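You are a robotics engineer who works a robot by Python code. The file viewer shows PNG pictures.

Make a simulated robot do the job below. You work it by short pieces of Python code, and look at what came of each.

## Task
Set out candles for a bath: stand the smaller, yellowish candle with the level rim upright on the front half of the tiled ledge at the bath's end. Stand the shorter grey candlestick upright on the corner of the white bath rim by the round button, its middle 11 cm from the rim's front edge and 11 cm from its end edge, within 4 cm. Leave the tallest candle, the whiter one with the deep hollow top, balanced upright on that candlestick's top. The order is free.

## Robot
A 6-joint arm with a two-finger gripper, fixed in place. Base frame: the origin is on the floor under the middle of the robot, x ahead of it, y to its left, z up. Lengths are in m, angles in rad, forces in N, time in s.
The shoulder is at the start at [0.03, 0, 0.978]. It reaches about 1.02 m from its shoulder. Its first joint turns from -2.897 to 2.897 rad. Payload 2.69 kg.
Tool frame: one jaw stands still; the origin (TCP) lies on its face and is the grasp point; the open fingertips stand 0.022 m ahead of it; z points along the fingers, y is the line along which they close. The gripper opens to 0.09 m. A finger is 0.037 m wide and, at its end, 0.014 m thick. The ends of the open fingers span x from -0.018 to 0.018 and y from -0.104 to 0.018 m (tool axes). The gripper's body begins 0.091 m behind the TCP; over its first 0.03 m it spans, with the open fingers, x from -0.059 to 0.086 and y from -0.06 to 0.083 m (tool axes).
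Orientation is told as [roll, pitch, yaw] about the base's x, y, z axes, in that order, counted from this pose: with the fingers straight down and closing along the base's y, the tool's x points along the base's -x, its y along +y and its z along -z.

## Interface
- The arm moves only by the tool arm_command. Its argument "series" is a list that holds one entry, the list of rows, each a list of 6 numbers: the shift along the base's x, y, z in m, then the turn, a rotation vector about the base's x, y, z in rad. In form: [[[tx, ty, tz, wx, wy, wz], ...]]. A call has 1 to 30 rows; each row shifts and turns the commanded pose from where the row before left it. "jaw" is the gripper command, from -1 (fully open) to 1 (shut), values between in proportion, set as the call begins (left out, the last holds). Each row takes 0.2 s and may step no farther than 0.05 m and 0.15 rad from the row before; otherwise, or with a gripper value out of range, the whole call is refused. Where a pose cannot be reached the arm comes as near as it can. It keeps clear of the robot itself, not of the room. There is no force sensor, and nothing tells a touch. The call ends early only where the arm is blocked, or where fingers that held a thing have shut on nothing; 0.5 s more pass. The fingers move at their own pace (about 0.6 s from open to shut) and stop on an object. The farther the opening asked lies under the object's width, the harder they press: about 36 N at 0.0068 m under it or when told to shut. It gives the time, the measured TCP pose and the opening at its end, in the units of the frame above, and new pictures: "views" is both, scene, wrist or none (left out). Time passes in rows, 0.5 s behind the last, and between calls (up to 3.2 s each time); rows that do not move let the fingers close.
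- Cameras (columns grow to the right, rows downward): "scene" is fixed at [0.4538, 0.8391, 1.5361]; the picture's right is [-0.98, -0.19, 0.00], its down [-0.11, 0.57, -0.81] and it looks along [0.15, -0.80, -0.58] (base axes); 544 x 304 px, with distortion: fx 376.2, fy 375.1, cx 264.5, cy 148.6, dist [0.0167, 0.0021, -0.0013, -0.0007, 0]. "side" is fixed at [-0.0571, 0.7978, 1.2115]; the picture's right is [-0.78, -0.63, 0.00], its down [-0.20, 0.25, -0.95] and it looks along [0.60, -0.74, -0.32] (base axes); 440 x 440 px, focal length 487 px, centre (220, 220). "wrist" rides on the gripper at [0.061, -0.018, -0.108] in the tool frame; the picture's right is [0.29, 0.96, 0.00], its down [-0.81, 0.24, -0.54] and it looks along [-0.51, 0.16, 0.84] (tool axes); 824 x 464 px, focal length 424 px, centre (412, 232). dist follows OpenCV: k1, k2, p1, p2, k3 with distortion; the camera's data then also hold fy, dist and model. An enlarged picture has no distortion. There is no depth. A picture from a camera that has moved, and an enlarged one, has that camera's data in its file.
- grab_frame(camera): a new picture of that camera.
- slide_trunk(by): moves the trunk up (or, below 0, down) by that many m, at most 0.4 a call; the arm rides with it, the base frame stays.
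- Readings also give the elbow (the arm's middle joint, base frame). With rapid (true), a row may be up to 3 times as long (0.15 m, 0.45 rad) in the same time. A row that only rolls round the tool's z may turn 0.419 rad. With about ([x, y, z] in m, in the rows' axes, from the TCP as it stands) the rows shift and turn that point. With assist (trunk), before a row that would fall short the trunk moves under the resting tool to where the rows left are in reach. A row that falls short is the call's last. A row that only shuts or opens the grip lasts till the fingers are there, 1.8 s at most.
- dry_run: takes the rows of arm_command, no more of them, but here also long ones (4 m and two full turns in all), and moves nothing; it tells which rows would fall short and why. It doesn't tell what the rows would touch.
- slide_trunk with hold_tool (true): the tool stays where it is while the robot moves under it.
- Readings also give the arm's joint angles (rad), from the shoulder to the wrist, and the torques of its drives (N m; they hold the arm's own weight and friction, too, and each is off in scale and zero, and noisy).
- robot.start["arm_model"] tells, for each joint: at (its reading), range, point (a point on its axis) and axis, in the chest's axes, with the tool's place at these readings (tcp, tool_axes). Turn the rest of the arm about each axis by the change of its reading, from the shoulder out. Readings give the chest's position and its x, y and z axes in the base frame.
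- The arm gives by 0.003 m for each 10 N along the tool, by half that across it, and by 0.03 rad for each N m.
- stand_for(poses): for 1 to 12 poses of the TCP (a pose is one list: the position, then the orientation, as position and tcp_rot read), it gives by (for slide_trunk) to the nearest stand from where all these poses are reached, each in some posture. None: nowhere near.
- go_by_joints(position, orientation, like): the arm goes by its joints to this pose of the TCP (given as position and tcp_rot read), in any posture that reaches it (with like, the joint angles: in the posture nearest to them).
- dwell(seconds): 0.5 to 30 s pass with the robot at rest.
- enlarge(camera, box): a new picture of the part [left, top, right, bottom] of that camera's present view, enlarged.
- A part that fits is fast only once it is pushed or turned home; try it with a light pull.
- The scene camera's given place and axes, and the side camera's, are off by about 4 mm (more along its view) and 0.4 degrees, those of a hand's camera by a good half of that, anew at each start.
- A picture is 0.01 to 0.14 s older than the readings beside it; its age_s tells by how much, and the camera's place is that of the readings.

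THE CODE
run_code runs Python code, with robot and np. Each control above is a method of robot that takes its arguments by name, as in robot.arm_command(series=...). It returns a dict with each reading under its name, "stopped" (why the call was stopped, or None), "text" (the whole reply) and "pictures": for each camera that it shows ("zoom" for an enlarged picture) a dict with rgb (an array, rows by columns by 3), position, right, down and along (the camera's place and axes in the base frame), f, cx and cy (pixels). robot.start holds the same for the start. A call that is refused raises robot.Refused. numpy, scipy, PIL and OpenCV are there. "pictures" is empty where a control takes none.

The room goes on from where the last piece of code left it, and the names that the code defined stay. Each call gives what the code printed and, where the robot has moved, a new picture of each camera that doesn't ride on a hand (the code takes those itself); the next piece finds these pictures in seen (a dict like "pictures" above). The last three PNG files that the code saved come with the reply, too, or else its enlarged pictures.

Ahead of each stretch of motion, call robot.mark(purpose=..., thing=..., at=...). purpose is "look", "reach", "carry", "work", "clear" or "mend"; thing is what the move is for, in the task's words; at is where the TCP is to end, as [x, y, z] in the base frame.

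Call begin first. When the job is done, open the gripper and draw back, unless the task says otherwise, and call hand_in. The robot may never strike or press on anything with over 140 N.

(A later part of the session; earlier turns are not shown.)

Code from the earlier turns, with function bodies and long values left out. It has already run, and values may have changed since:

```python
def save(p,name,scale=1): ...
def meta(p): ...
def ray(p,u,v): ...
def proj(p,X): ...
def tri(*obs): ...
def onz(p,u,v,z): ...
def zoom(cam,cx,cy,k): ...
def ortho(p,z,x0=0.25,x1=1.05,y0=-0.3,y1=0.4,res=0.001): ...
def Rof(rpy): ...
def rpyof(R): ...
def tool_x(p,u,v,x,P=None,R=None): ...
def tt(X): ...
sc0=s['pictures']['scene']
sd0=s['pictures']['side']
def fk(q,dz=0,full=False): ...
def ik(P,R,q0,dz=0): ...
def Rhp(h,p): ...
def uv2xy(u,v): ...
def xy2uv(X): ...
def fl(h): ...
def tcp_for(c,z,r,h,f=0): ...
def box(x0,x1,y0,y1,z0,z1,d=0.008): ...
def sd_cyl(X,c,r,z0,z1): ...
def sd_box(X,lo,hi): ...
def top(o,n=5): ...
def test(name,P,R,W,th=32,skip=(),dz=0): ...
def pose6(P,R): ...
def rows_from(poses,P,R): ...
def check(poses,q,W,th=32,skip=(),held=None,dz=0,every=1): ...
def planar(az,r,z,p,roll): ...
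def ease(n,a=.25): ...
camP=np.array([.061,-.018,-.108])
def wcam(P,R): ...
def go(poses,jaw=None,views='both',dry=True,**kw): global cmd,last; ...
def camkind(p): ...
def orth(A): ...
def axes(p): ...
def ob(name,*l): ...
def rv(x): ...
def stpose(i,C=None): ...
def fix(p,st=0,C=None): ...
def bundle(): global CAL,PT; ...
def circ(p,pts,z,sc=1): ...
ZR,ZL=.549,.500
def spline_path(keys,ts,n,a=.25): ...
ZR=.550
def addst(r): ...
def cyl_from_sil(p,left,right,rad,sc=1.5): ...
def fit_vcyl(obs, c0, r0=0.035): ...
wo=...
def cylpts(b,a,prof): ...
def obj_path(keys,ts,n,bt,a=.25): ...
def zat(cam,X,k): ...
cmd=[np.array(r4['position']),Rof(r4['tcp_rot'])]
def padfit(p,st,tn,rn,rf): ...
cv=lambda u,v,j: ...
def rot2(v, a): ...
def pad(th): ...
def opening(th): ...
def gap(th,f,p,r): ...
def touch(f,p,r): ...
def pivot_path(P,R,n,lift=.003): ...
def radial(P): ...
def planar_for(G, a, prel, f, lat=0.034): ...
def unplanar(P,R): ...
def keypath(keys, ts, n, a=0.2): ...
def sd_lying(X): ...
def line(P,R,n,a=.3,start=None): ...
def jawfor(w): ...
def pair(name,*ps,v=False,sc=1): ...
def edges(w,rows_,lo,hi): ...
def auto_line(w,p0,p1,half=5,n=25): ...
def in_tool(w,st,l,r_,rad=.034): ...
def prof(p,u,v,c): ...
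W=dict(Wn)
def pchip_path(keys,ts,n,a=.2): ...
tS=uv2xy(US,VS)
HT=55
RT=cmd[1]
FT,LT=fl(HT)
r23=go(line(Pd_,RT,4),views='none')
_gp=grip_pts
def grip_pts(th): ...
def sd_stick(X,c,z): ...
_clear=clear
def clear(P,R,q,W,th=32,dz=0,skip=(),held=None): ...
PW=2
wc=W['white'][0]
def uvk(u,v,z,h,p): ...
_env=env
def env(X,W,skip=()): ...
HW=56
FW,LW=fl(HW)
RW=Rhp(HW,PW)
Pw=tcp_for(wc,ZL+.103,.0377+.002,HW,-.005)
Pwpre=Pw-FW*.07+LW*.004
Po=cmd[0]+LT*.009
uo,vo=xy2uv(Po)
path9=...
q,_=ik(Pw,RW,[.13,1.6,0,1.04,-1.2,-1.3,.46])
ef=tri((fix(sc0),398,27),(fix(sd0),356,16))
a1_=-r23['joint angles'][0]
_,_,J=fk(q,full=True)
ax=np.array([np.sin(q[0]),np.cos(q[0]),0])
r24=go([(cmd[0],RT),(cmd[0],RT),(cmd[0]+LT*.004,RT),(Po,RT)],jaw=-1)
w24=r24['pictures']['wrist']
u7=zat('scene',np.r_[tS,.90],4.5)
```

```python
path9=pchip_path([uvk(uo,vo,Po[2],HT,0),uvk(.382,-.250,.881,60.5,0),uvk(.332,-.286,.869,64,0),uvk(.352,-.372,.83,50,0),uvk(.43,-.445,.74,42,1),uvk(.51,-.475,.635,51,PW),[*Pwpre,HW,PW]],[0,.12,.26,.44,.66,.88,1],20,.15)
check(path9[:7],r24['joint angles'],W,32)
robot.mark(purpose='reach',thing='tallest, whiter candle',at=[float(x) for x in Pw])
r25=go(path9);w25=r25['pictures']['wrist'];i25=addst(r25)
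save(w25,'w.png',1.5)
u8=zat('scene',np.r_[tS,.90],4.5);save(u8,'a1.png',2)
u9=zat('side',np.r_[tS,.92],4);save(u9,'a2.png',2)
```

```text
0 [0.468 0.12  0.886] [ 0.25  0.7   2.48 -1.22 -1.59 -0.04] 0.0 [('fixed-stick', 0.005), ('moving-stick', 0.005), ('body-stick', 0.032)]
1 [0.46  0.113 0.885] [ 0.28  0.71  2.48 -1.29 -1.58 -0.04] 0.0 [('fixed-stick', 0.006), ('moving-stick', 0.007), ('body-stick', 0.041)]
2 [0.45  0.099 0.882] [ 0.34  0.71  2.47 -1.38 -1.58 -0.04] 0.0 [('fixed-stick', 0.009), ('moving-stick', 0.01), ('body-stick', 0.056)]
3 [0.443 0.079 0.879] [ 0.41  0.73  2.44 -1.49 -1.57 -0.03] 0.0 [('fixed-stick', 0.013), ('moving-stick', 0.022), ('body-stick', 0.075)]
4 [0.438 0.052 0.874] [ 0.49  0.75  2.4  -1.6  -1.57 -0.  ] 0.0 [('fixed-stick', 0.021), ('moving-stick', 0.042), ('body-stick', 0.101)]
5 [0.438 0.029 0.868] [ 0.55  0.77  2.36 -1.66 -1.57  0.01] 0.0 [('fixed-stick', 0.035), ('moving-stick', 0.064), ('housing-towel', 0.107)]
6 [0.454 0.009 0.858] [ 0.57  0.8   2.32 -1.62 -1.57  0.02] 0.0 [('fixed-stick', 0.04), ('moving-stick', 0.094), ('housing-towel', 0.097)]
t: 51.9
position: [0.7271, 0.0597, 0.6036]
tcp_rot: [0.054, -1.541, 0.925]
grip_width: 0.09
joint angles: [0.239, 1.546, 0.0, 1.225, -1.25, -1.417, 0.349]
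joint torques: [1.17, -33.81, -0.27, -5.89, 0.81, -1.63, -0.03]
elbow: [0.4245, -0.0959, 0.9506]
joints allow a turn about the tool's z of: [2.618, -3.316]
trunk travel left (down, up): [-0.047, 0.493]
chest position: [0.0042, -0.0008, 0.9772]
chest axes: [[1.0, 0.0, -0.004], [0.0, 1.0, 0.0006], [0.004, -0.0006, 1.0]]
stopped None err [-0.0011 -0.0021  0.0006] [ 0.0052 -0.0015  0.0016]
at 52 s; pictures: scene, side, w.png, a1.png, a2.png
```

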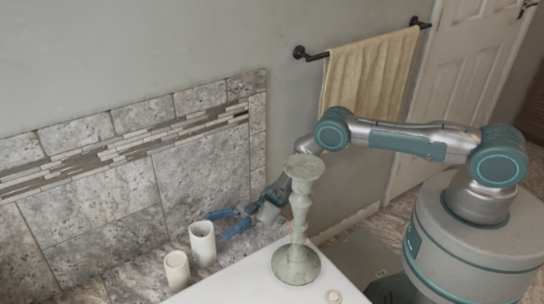

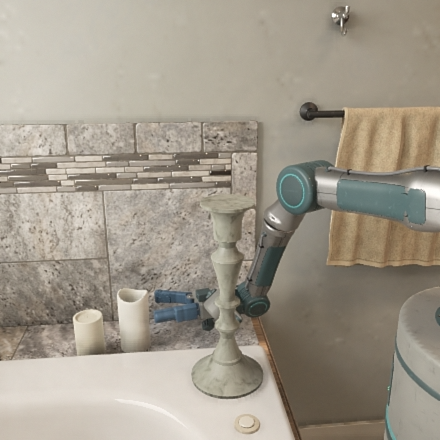

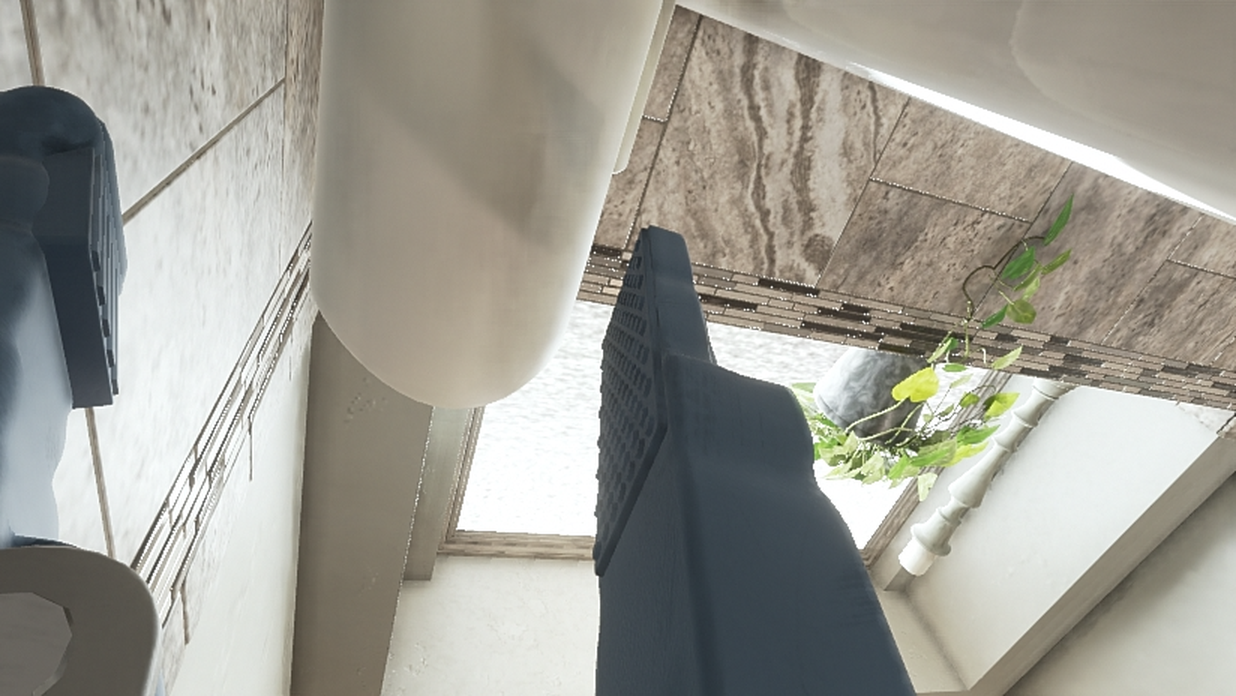

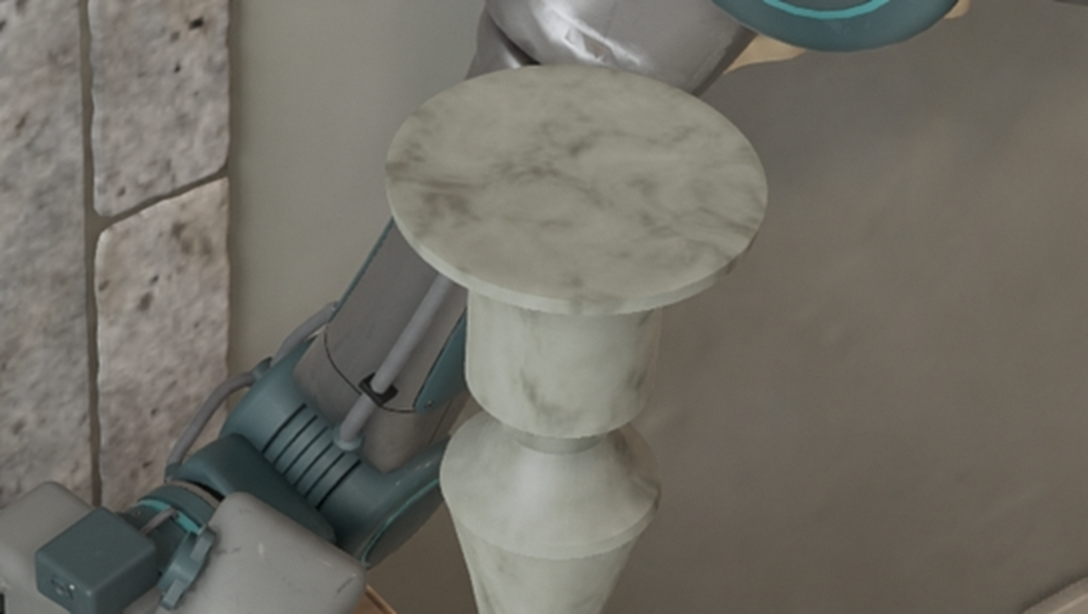

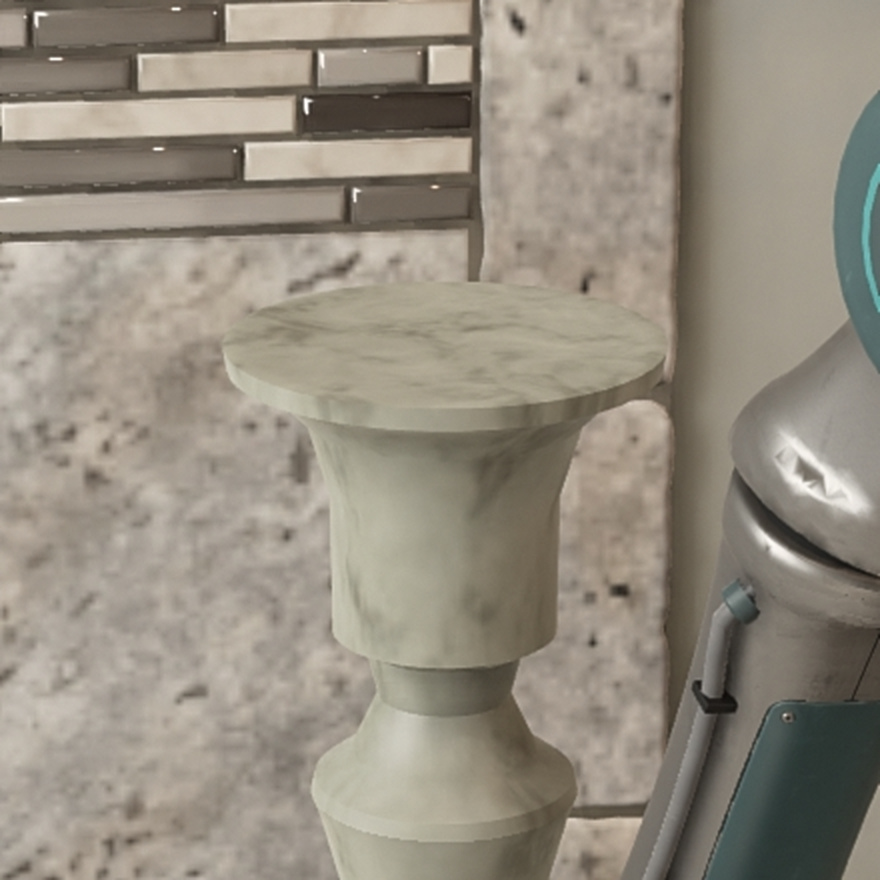

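```python
pc=tri((fix(u8),576/2,180/2),(fix(u9),445/2,341/2));print('plate',pc,xy2uv(pc[0]))
print(circ(fix(u8),[(386,178),(440,95),(570,65),(700,97),(767,188),(700,272),(590,299),(460,271)],.9455,2),circ(fix(u9),[(223,346),(300,296),(450,281),(600,298),(668,343),(600,390),(450,408),(300,394)],.9455,2))
l_=auto_line(w25,(325,3),(311,270));r_=auto_line(w25,(611,180),(570,320),n=15);print(l_,r_)
pw=fix(w25,i25);wf=fit_vcyl([(pw,u/1.5,v/1.5) for u,v in l_+r_]+wo,wc,.0377);print(wf)
c,a=cyl_from_sil(pw,l_,r_,.0377);print(c,a)
print('cam pos based TCP',w25['position']-cmd[1]@camP-cmd[0])
```

```text
plate (array([0.4983, 0.0937, 0.9451]), [0.0001, 0.0001]) [ 0.41860721 -0.2860954 ]
(array([0.4987, 0.0926, 0.0529]), np.float64(0.0015)) (array([0.4976, 0.0945, 0.0535]), np.float64(0.0008))
[(np.float64(323.76194776813657), np.float64(3.75)), (np.float64(308.4613271864576), np.float64(270.75))] [(np.float64(610.666047276446), np.float64(180.75)), (np.float64(570.3456692289794), np.float64(320.25))]
(array([0.8004, 0.0916, 0.0378]), array([-0.0001,  0.    ,  0.0007,  0.0009,  0.0001,  0.0005, -0.0009,
        0.0001, -0.0002, -0.0002, -0.0002, -0.0001,  0.0009, -0.0006,
       -0.0008, -0.0002]))
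[0.79931018 0.09094222 0.54705535] [-0.0109764  -0.01033797  0.99988632]
cam pos based TCP [ 0.0019003  -0.00083739  0.00149369]
at 52 s; pictures: none, as the robot has not moved
```

```python
wc=np.array([.8003,.0915]);W['white'][0]=wc;W['stick'][0]=np.array([.4983,.0937]);ZP=.9453
PW=3.5;RW=Rhp(HW,PW)
Pw=tcp_for(wc,ZL+.098,.0377+.002,HW,-.005)
pth=line(Pw,RW,7)
check(pth,r25['joint angles'],W,32,every=3)
robot.mark(purpose='reach',thing='tallest, whiter candle',at=[float(x) for x in Pw])
r26=go(pth);w26=r26['pictures']['wrist'];i26=addst(r26)
save(w26,'w.png',1.5)
XW=np.r_[wc,.59]-FW*.02
v1=zat('scene',XW,4.5);v2=zat('side',XW,3.5);save(v1,'a1.png',2);save(v2,'a2.png',2)
```

```text
0 [0.731 0.065 0.603] [ 0.23  1.56  1.2  -1.24 -1.4   0.37] 0.0 [('cam-ledge', 0.017), ('fixed-white', 0.019), ('cam2-ledge', 0.028)]
3 [0.753 0.095 0.6  ] [ 0.17  1.58  1.12 -1.2  -1.35  0.41] 0.0 [('fixed-white', 0.003), ('moving-white', 0.012), ('cam-ledge', 0.016)]
6 [0.77  0.118 0.598] [ 0.13  1.6   1.06 -1.18 -1.31  0.45] 0.0 [('moving-white', -0.0), ('fixed-white', 0.002), ('cam-ledge', 0.015)]
t: 53.6
position: [0.7699, 0.1167, 0.5992]
tcp_rot: [0.001, -1.511, 0.975]
grip_width: 0.09
joint angles: [0.131, 1.587, 0.0, 1.086, -1.176, -1.312, 0.428]
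joint torques: [0.16, -34.29, -0.24, -7.32, 0.93, -1.59, 0.02]
elbow: [0.4292, -0.0492, 0.9302]
joints allow a turn about the tool's z of: [2.443, -3.316]
trunk travel left (down, up): [-0.047, 0.493]
chest position: [0.0042, -0.0005, 0.9773]
chest axes: [[1.0, 0.0, -0.0041], [0.0, 1.0, 0.0003], [0.0041, -0.0003, 1.0]]
stopped None err [-0.0003 -0.0011  0.0012] [ 0.0011 -0.0007 -0.0014]
at 54 s; pictures: scene, side, w.png, a1.png, a2.png
```

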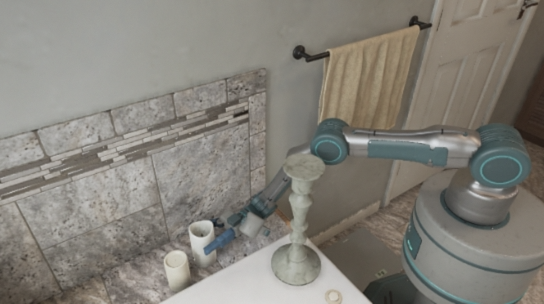

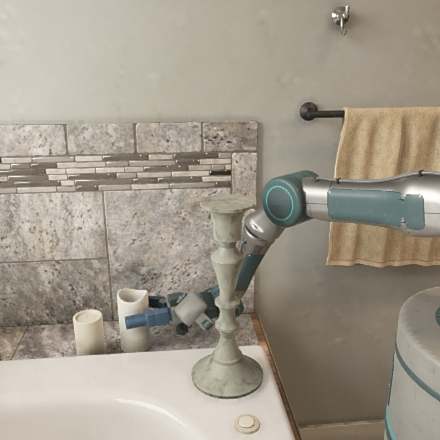

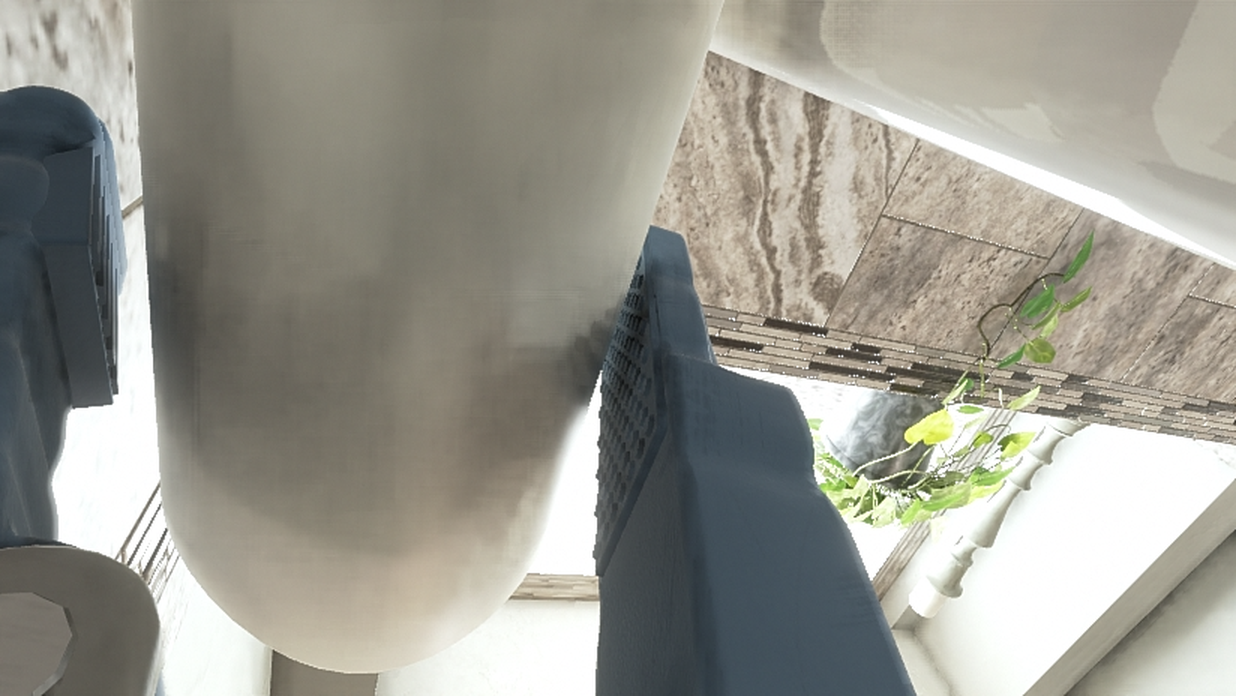

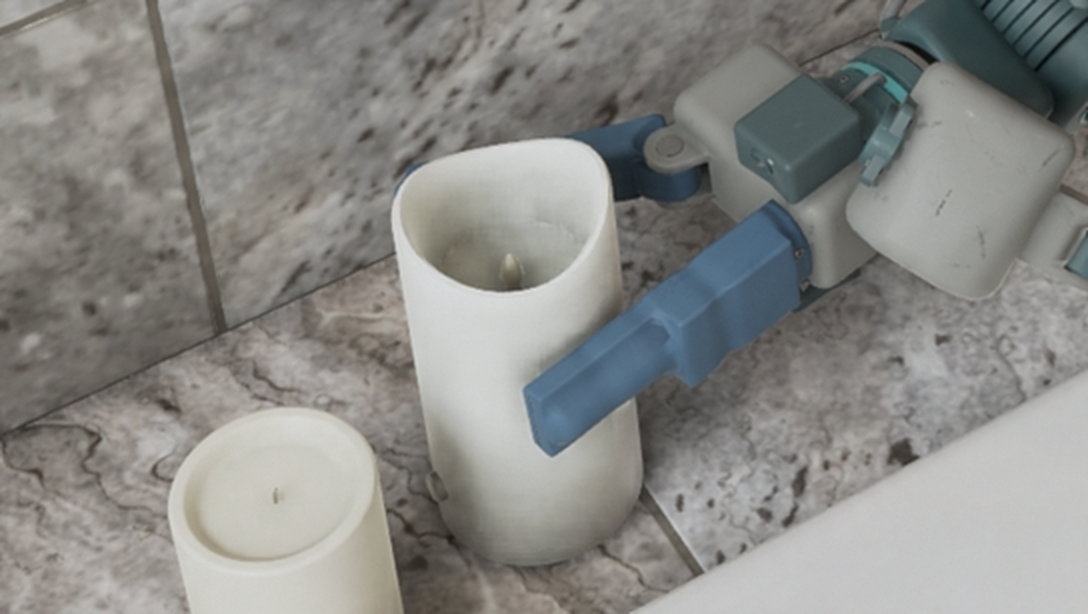

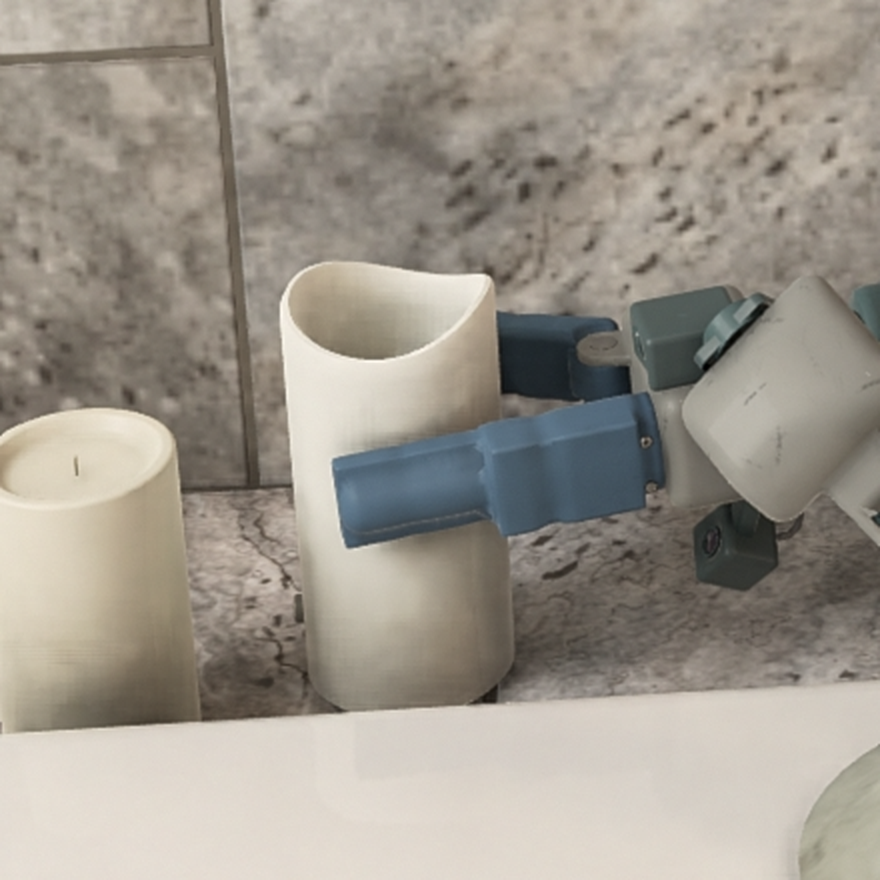

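```python
ct,at=in_tool(w26,i26,[(132,3),(158,440)],[(726,3),(655,205)],.0377);print(ct,at)
dl=np.clip(-ct[1]-.0368,0,.004);df=np.clip(ct[2]+.007,-.002,.004);print(dl,df,touch(-.007,PW,.0377))
Pg=cmd[0]-LW*dl+FW*df
r27=go([(Pg,RW),(Pg,RW)],jaw=jawfor(.0745));w27=r27['pictures']['wrist'];i27=addst(r27)
pair('w.png',w26,w27,v=True,sc=1.5)
v3=zat('side',XW,3.5);pair('a1.png',v2,v3,sc=2)
```

```text
[ 0.     -0.0394 -0.0044] [-0.9979  0.0031 -0.0646]
0.002599999999999998 0.0026 (28.1, np.float64(0.084))
t: 54.2
position: [0.7735, 0.1183, 0.5984]
tcp_rot: [0.012, -1.512, 0.962]
grip_width: 0.0805
joint angles: [0.129, 1.592, 0.0, 1.07, -1.176, -1.307, 0.44]
joint torques: [0.12, -33.97, -0.25, -6.46, 0.74, -1.32, -0.02]
elbow: [0.4311, -0.0514, 0.9293]
joints allow a turn about the tool's z of: [2.443, -3.316]
trunk travel left (down, up): [-0.047, 0.493]
chest position: [0.0039, -0.0006, 0.9773]
chest axes: [[1.0, -0.0001, -0.0038], [0.0001, 1.0, 0.0005], [0.0038, -0.0005, 1.0]]
stopped None err [-0.0003 -0.0002  0.0004] [ 0.0023 -0.0007 -0.0034]
at 54 s; pictures: scene, side, w.png, a1.png
```

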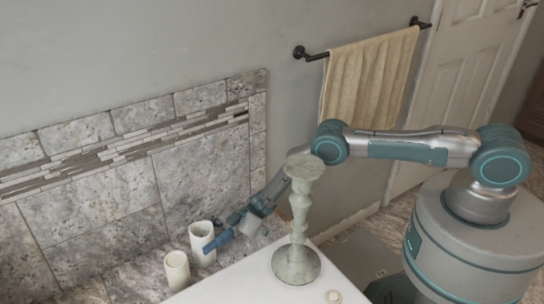

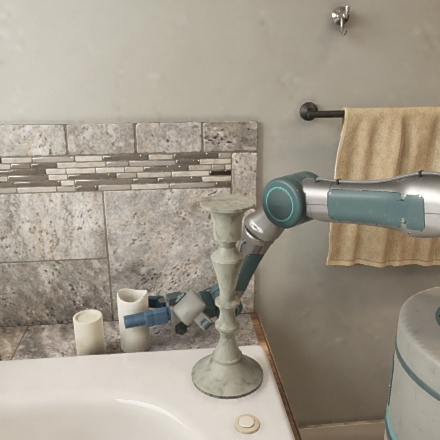

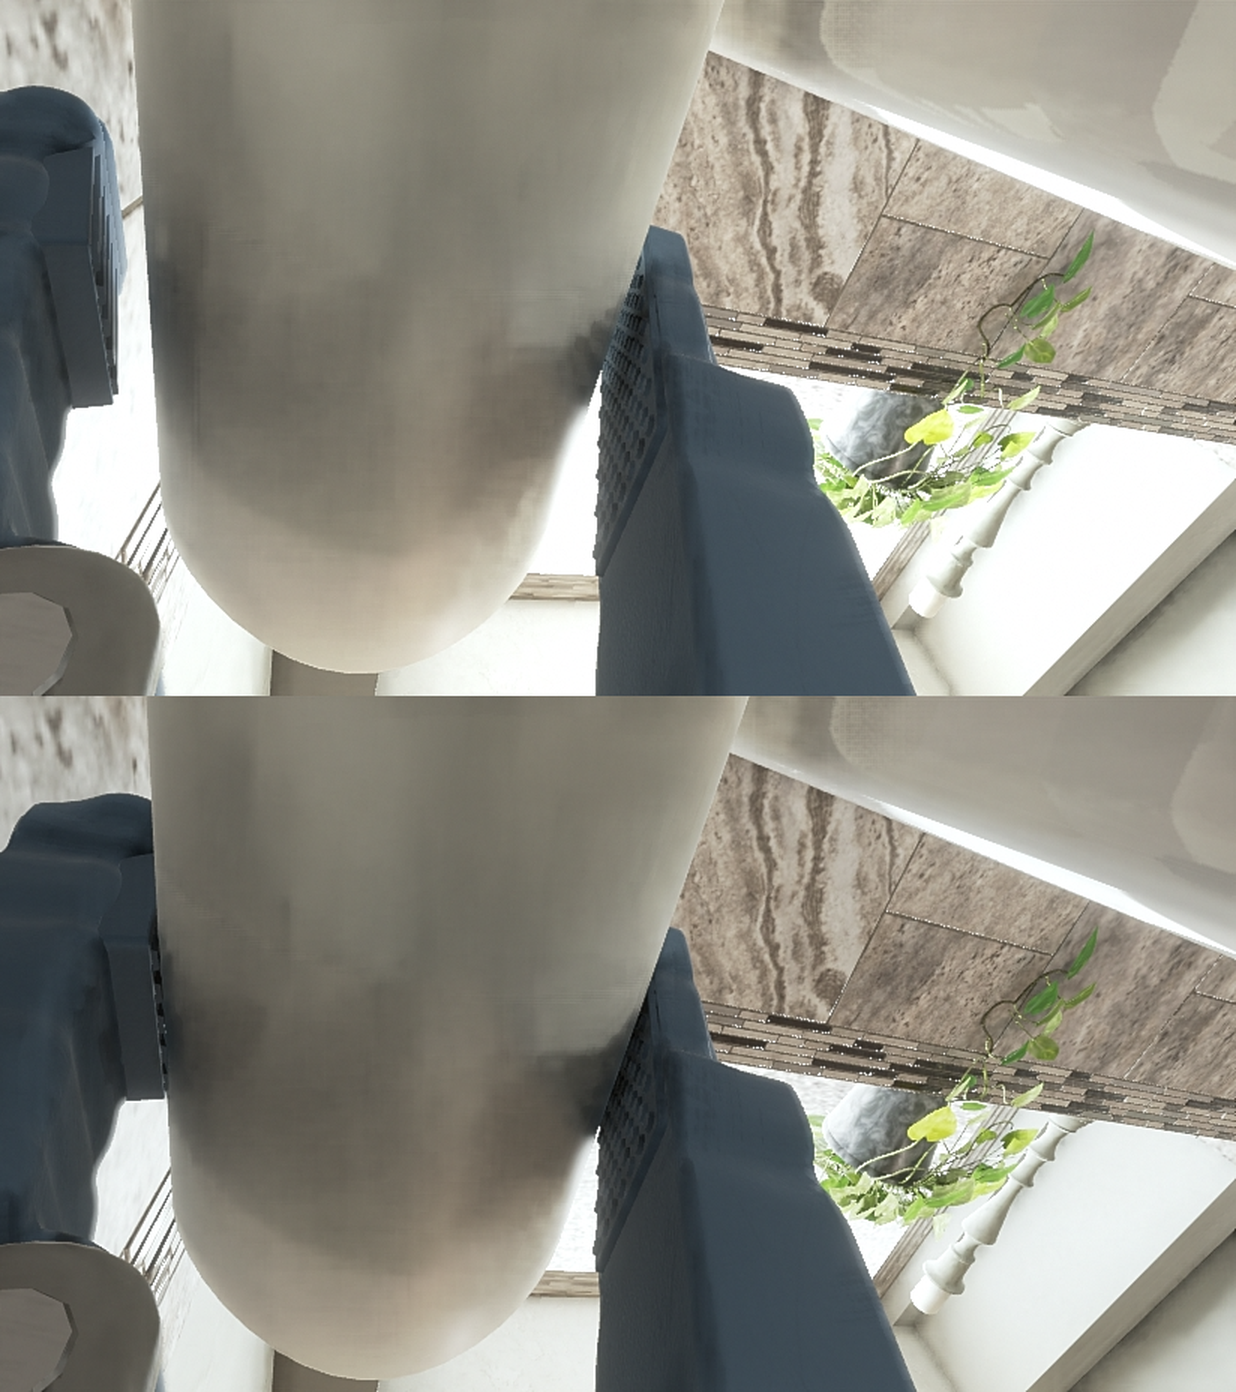

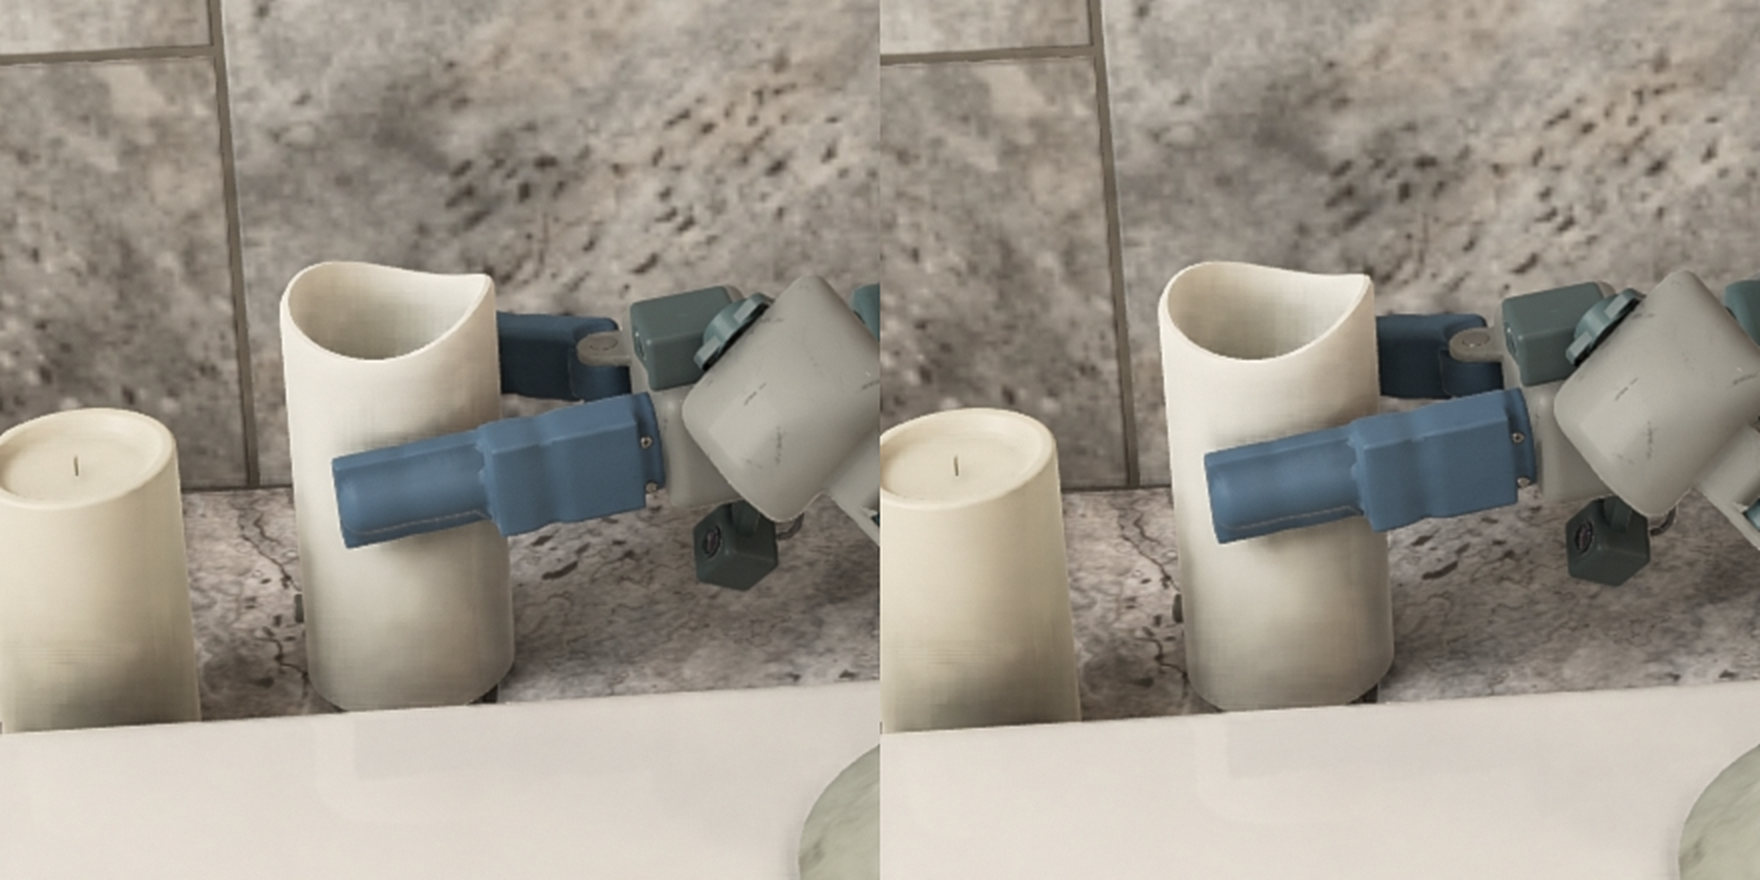

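```python
EL,ER=[(149,3),(168,440)],[(749,3),(672,215)]
ct,at=in_tool(w27,i27,EL,ER,.0377);print(ct,at)
wa=RW.T@[0,0,1.];wb=ct-wa*(.0987+(RW@ct)[2]);print(wb)
heldW=cylpts(wb,wa,[(.038,h) for h in np.linspace(0,.157,12)]+[(.02,0)])
tP=W['stick'][0]
robot.mark(purpose='carry',thing='tallest, whiter candle',at=[float(x) for x in np.r_[tP,ZP]-RW@wb])
r28=go(line(cmd[0]+[0,0,.012],RW,4));w28=r28['pictures']['wrist'];i28=addst(r28)
print(in_tool(w28,i28,EL,ER,.0377))
pair('w.png',w27,w28,v=True,sc=1.5)
b0=cmd[0]+RW@wb;u0,v0=xy2uv(b0);up_,vp_=xy2uv(tP)
pathA=obj_path([[u0,v0,b0[2],HW,PW],[u0-.012,v0-.002,.60,54,PW],[.585,-.512,.79,48,PW],[.545,-.497,.945,47,PW],[.485,-.41,.992,51,PW],[up_+.01,vp_-.014,.985,HW,PW],[up_,vp_,ZP+.014,HW,PW]],[0,.12,.38,.6,.76,.93,1],24,wb,.2)
Wc={k:v for k,v in W.items() if k!='white'}
check(pathA,r28['joint angles'],Wc,26,held=heldW)
print(robot.dry_run(series=[rows_from(pathA,*cmd)])['text'],np.linalg.norm(np.array(rows_from(pathA,*cmd))[:,:3],axis=1).max())
```

```text
[ 0.     -0.0366 -0.0063] [-0.9979  0.0023 -0.0647]
[ 0.09889979 -0.0366     -0.00025103]
t: 55.4
position: [0.7733, 0.1162, 0.6087]
tcp_rot: [0.103, -1.508, 0.881]
grip_width: 0.0805
joint angles: [0.131, 1.566, 0.0, 1.093, -1.187, -1.311, 0.449]
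joint torques: [0.65, -37.27, -0.16, -8.57, 1.14, -2.45, -0.1]
elbow: [0.4308, -0.0517, 0.9412]
joints allow a turn about the tool's z of: [2.443, -3.316]
trunk travel left (down, up): [-0.047, 0.493]
chest position: [0.0046, -0.0005, 0.9772]
chest axes: [[1.0, 0.0, -0.0045], [0.0, 1.0, 0.0003], [0.0045, -0.0003, 1.0]]
stopped None err [-0.0005 -0.0023 -0.0013] [0.0024 0.0061 0.0064]
(array([ 0.    , -0.0366, -0.0063]), array([-0.9979,  0.001 , -0.0653]))
0 [0.773 0.118 0.617] [ 0.13  1.56  1.1  -1.18 -1.3   0.45] 0.0 [('held-ledge', 0.018), ('cam-ledge', 0.034), ('bulge-stick', 0.041)]
1 [0.772 0.117 0.632] [ 0.13  1.52  1.15 -1.17 -1.31  0.44] 0.0 [('held-ledge', 0.033), ('held-yellow', 0.043), ('fore-stick', 0.045)]
2 [0.771 0.114 0.654] [ 0.13  1.46  1.22 -1.16 -1.31  0.43] 0.0 [('fore-stick', 0.046), ('held-yellow', 0.046), ('housing-wall', 0.047)]
3 [0.769 0.111 0.684] [ 0.14  1.38  1.31 -1.15 -1.31  0.42] 0.0 [('fore-stick', 0.048), ('housing-wall', 0.049), ('held-yellow', 0.05)]
4 [0.766 0.107 0.72 ] [ 0.14  1.29  1.4  -1.14 -1.3   0.41] 0.0 [('housing-wall', 0.052), ('fore-stick', 0.055), ('held-yellow', 0.056)]
5 [0.764 0.102 0.757] [ 0.14  1.2   1.48 -1.12 -1.29  0.42] 0.0 [('housing-wall', 0.056), ('fore-stick', 0.06), ('moving-wall', 0.062)]
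6 [0.762 0.096 0.794] [ 0.15  1.11  1.55 -1.11 -1.28  0.43] 0.0 [('moving-wall', 0.059), ('bulge-stick', 0.059), ('housing-wall', 0.059)]
7 [0.759 0.09  0.831] [ 0.16  1.03  1.61 -1.1  -1.26  0.44] 0.0 [('bulge-stick', 0.055), ('moving-wall', 0.057), ('housing-wall', 0.062)]
8 [0.756 0.084 0.867] [ 0.16  0.94  1.66 -1.1  -1.24  0.47] 0.0 [('bulge-stick', 0.047), ('moving-wall', 0.055), ('housing-wall', 0.064)]
9 [0.751 0.079 0.903] [ 0.17  0.86  1.7  -1.11 -1.22  0.51] 0.0 [('bulge-stick', 0.033), ('moving-wall', 0.055), ('housing-wall', 0.065)]
10 [0.744 0.074 0.943] [ 0.18  0.78  1.74 -1.13 -1.2   0.56] 0.0 [('bulge-stick', 0.03), ('moving-wall', 0.057), ('housing-wall', 0.068)]
11 [0.736 0.071 0.983] [ 0.19  0.69  1.77 -1.15 -1.18  0.61] 0.0 [('bulge-stick', 0.033), ('moving-wall', 0.06), ('housing-wall', 0.072)]
12 [0.726 0.067 1.018] [ 0.2   0.62  1.8  -1.18 -1.17  0.66] 0.0 [('bulge-stick', 0.059), ('moving-wall', 0.064), ('housing-wall', 0.077)]
13 [0.714 0.063 1.044] [ 0.21  0.55  1.82 -1.2  -1.16  0.7 ] 0.0 [('moving-wall', 0.07), ('housing-towel', 0.072), ('bulge-stick', 0.083)]
14 [0.69  0.064 1.064] [ 0.22  0.48  1.88 -1.23 -1.17  0.72] 0.0 [('housing-towel', 0.066), ('wrist-towel', 0.081), ('fore-towel', 0.081)]
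15 [0.653 0.071 1.082] [ 0.23  0.39  1.98 -1.25 -1.19  0.72] 0.0 [('housing-towel', 0.07), ('wrist-towel', 0.089), ('fore-towel', 0.089)]
16 [0.615 0.08  1.09 ] [ 0.24  0.31  2.08 -1.27 -1.22  0.71] 0.0 [('held-stick', 0.071), ('housing-towel', 0.085), ('cam-stick', 0.086)]
17 [0.577 0.089 1.09 ] [ 0.24  0.25  2.17 -1.29 -1.25  0.69] 0.0 [('held-stick', 0.049), ('cam-stick', 0.076), ('cam2-stick', 0.08)]
18 [0.536 0.102 1.089] [ 0.24  0.18  2.28 -1.31 -1.29  0.65] 0.0 [('held-stick', 0.044), ('cam-stick', 0.072), ('cam2-stick', 0.076)]
19 [0.502 0.113 1.086] [ 0.24  0.13  2.36 -1.32 -1.31  0.63] 0.0 [('held-stick', 0.041), ('cam-stick', 0.074), ('cam2-stick', 0.076)]
20 [0.485 0.117 1.082] [ 0.24  0.1   2.41 -1.32 -1.32  0.6 ] 0.0 [('held-stick', 0.037), ('cam-stick', 0.075), ('cam2-stick', 0.075)]
21 [0.477 0.119 1.072] [ 0.24  0.11  2.45 -1.31 -1.33  0.56] 0.0 [('held-stick', 0.027), ('cam2-stick', 0.068), ('cam-stick', 0.071)]
22 [0.473 0.119 1.062] [ 0.24  0.13  2.46 -1.3  -1.34  0.53] 0.0 [('held-stick', 0.018), ('cam2-stick', 0.062), ('cam-stick', 0.067)]
23 [0.471 0.119 1.058] [ 0.25  0.14  2.47 -1.3  -1.34  0.51] 0.0 [('held-stick', 0.013), ('cam2-stick', 0.06), ('cam-stick', 0.066)]
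every row is in reach 0.043103467496010454
at 55 s; pictures: scene, side, w.png
```

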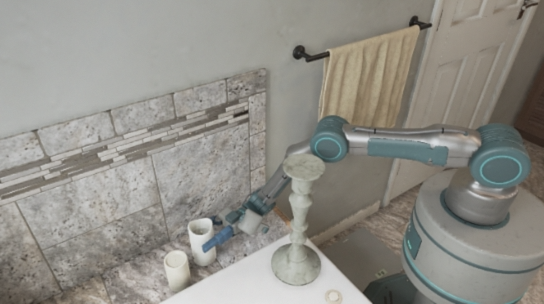

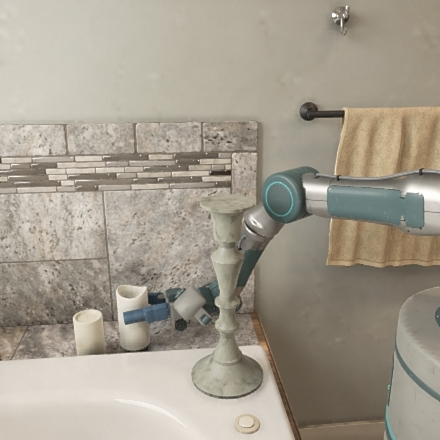

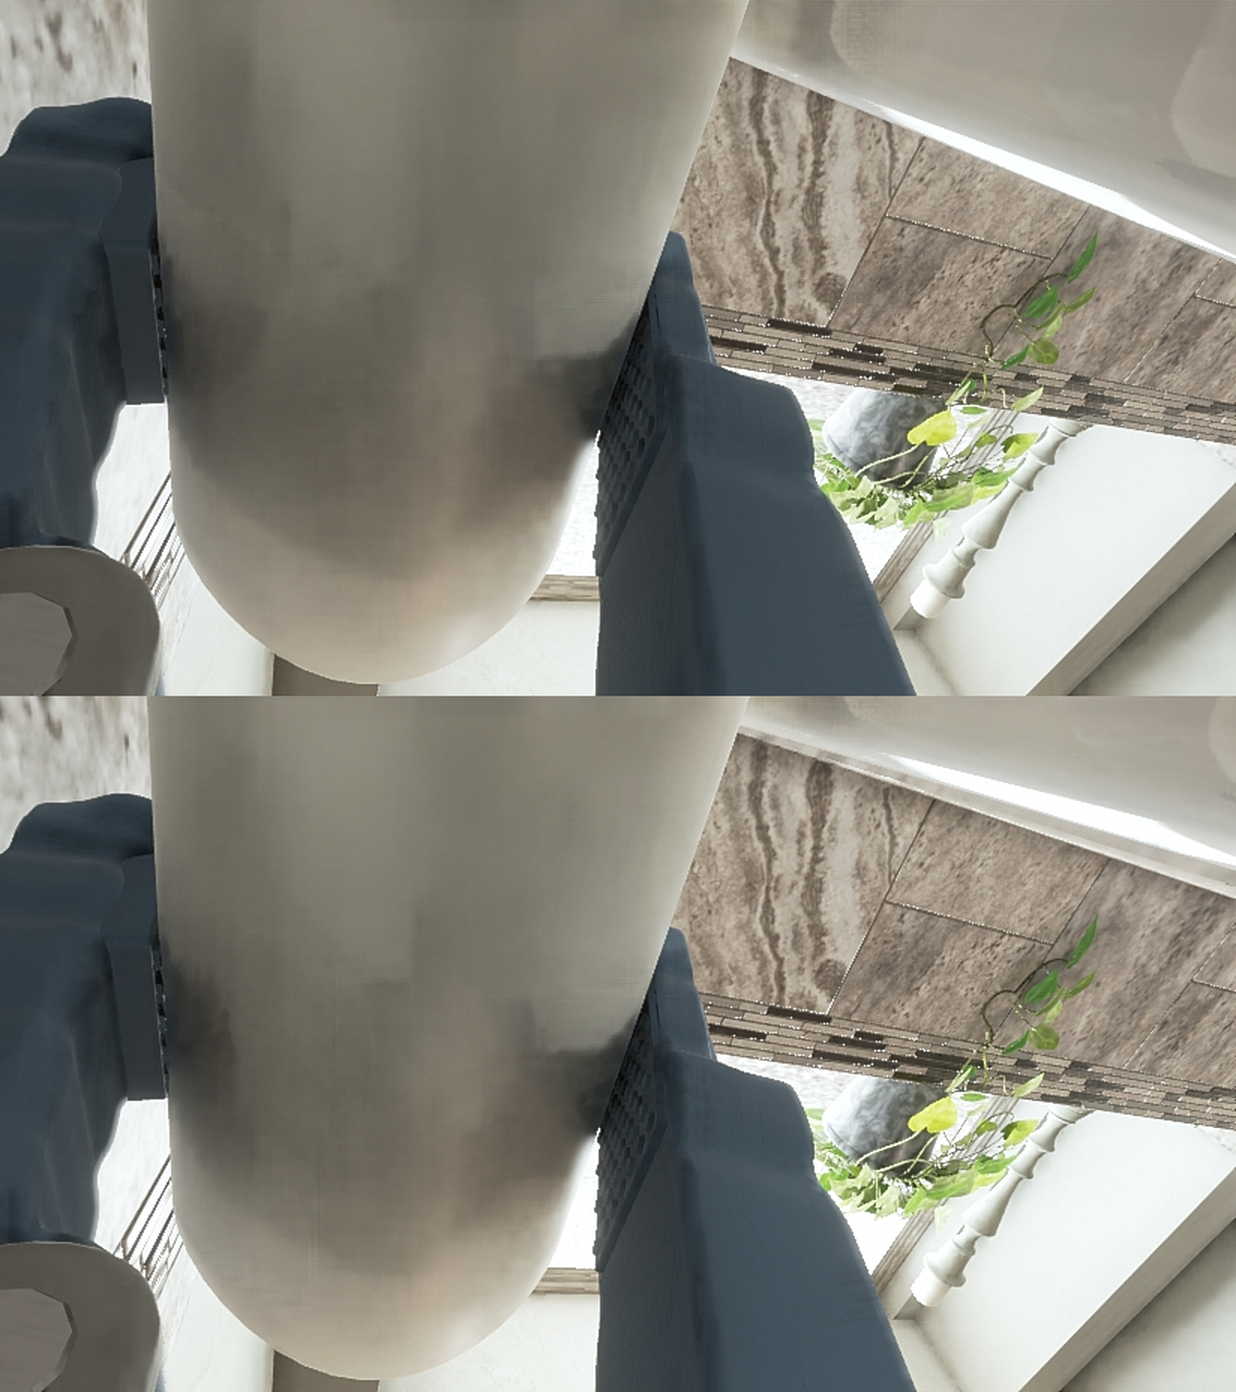

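```python
pathA=obj_path([[u0,v0,b0[2],HW,PW],[u0-.012,v0-.002,.60,54,PW],[.585,-.515,.79,50,PW],[.545,-.502,.945,49,PW],[.485,-.41,.990,52,PW],[up_+.01,vp_-.014,.982,HW,PW],[up_,vp_,ZP+.013,HW,PW]],[0,.12,.38,.6,.76,.93,1],25,wb,.2)
check(pathA,r28['joint angles'],Wc,26,held=heldW,every=5)
r29=go(pathA);w29=r29['pictures']['wrist'];i29=addst(r29)
print(in_tool(w29,i29,EL,ER,.0377))
pair('w.png',w28,w29,v=True,sc=1)
XP=np.r_[tP,1.02]
x1=zat('scene',XP,3);x2=zat('side',XP,3);save(x1,'a1.png',2);save(x2,'a2.png',2)
```

```text
0 [0.773 0.118 0.616] [ 0.13  1.56  1.1  -1.18 -1.3   0.45] 0.0 [('held-ledge', 0.018), ('cam-ledge', 0.034), ('bulge-stick', 0.04)]
5 [0.765 0.102 0.748] [ 0.15  1.22  1.45 -1.14 -1.3   0.42] 0.0 [('housing-wall', 0.053), ('fore-stick', 0.06), ('moving-wall', 0.062)]
10 [0.748 0.073 0.925] [ 0.19  0.83  1.69 -1.17 -1.23  0.57] 0.0 [('bulge-stick', 0.04), ('moving-wall', 0.053), ('housing-wall', 0.055)]
15 [0.68  0.063 1.07 ] [ 0.23  0.47  1.89 -1.27 -1.2   0.74] 0.0 [('housing-towel', 0.06), ('wrist-towel', 0.074), ('fore-towel', 0.074)]
20 [0.498 0.114 1.083] [ 0.24  0.13  2.38 -1.32 -1.31  0.61] 0.0 [('held-stick', 0.038), ('cam-stick', 0.072), ('cam2-stick', 0.073)]
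24 [0.471 0.119 1.057] [ 0.25  0.14  2.47 -1.3  -1.34  0.51] 0.0 [('held-stick', 0.012), ('cam2-stick', 0.059), ('cam-stick', 0.065)]
t: 60.6
position: [0.4714, 0.1189, 1.0588]
tcp_rot: [0.107, -1.511, 0.874]
grip_width: 0.0805
joint angles: [0.251, 0.133, 0.0, 2.473, -1.307, -1.347, 0.522]
joint torques: [1.03, -15.45, -0.23, -8.83, 1.3, -2.45, -0.13]
elbow: [0.119, -0.0223, 1.3781]
joints allow a turn about the tool's z of: [2.443, -3.491]
trunk travel left (down, up): [-0.047, 0.493]
chest position: [0.0014, 0.0004, 0.9781]
chest axes: [[1.0, 0.0, -0.0022], [0.0, 1.0, 0.0002], [0.0022, -0.0002, 1.0]]
stopped None err [-0.0001 -0.0005  0.0018] [0.0049 0.0044 0.0034]
(array([ 0.    , -0.0391, -0.0019]), array([-0.9991, -0.0406,  0.0107]))
at 61 s; pictures: scene, side, w.png, a1.png, a2.png
```

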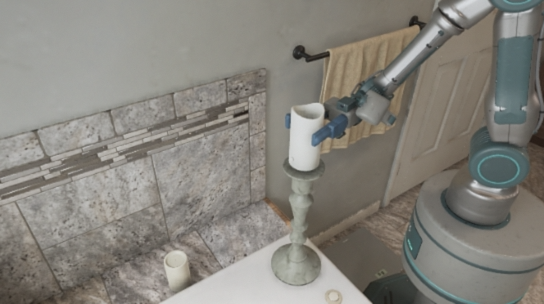

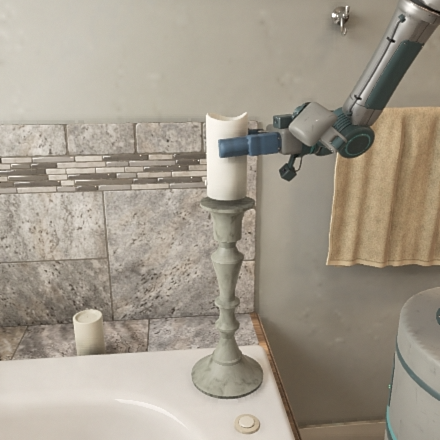

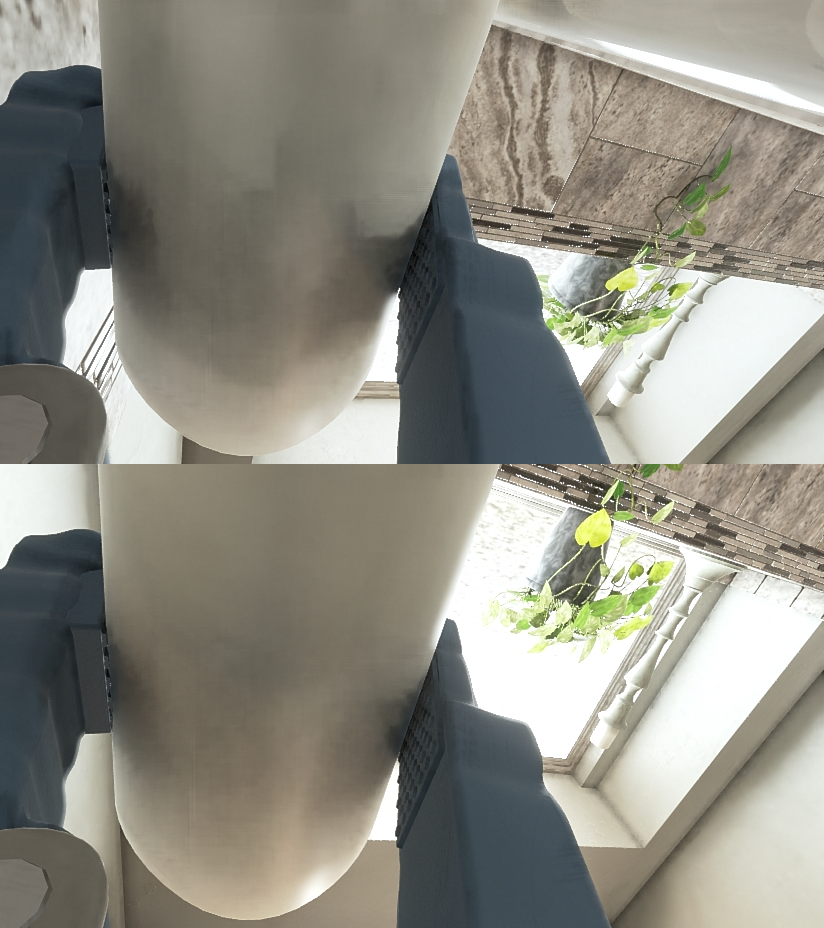

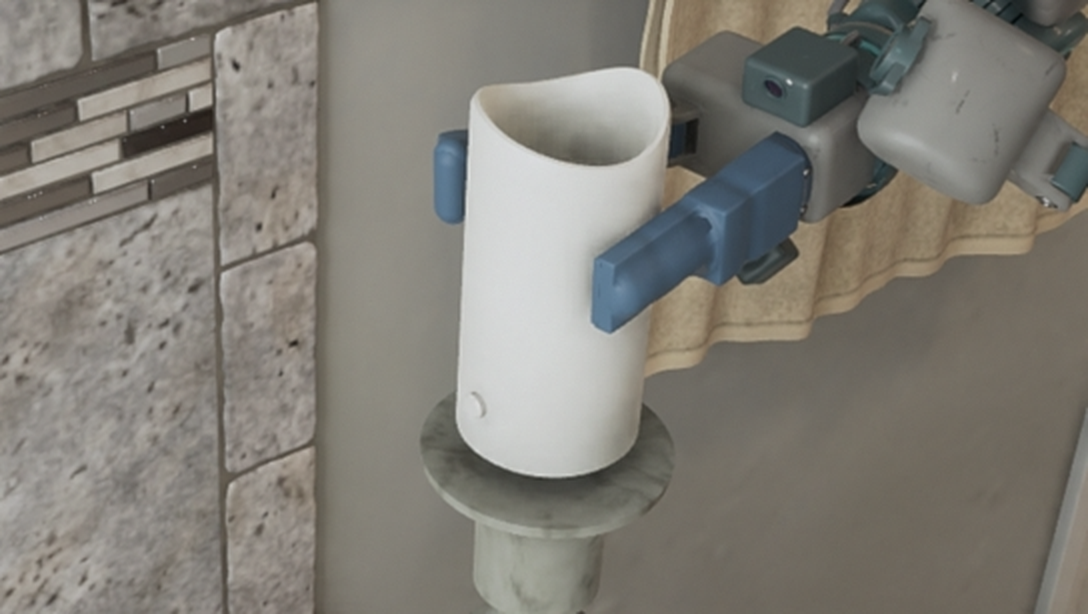

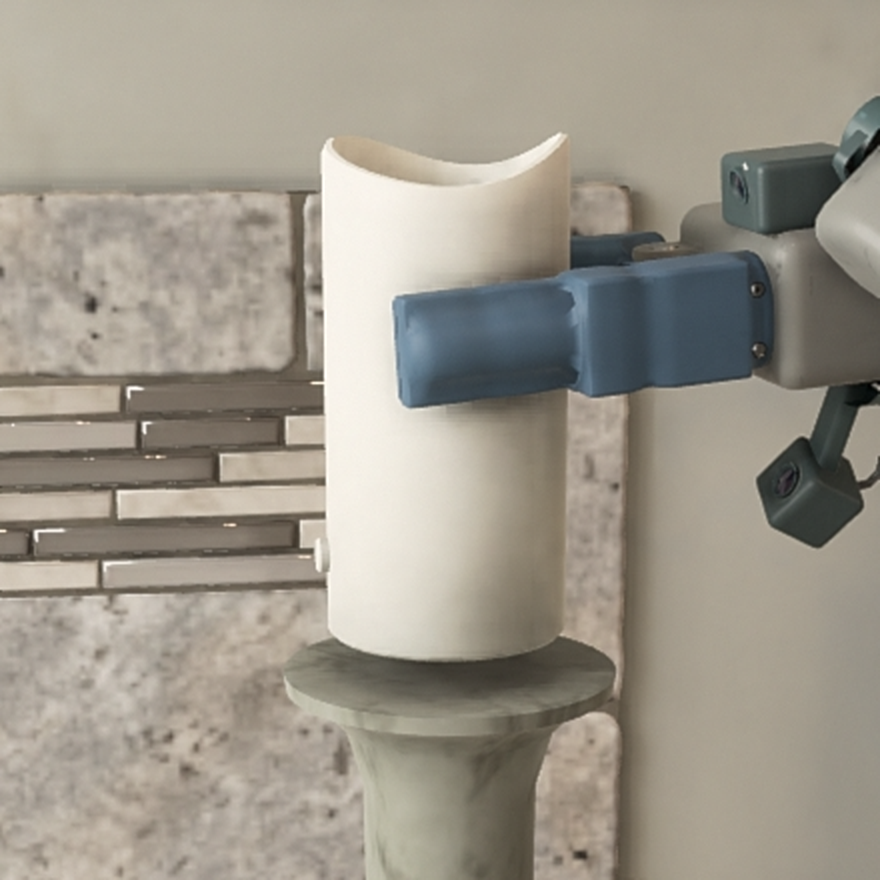

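```python
wf=fit_vcyl([(fix(x1),u/2,v/2) for u,v in((469,130),(457,405),(667,150),(641,410))]+[(fix(x2),u/2,v/2) for u,v in((321,180),(329,620),(570,180),(564,620))],tP,.0377);print(wf,wf[0][:2]-tP)
sfit=fit_vcyl([(fix(x1),u/2,v/2) for u,v in((474,575),(600,580))]+[(fix(x2),u/2,v/2) for u,v in((366,870),(535,870))],tP,.0276);print(sfit)
bt=tri((fix(x1),474/2,406/2),(fix(x2),317/2,554/2));print(bt,'bottom',bt[0][2]-(PT['wbtn'][2]-.4998))
for z in(.956,.958,.960): print(z,np.linalg.norm(onz(fix(x2),446/2,661/2,z)[:2]-wf[0][:2]),np.linalg.norm(onz(fix(x1),548/2,477/2,z)[:2]-wf[0][:2]))
```

```text
(array([0.5   , 0.0937, 0.0377]), array([ 0.0005, -0.0005, -0.0006,  0.0007,  0.0004, -0.0005, -0.0002,
        0.0001])) [0.0017 0.    ]
(array([0.4984, 0.0928, 0.0276]), array([-0.0001, -0.0001,  0.0001,  0.0001]))
(array([0.5276, 0.1234, 0.9845]), [0.0006, 0.0006]) bottom 0.9575967008736133
0.956 0.029676912983495216 0.03285073143802503
0.958 0.036484741519392266 0.035313404409587044
0.96 0.043292609185178035 0.03777720280284819
at 61 s; pictures: none, as the robot has not moved
```

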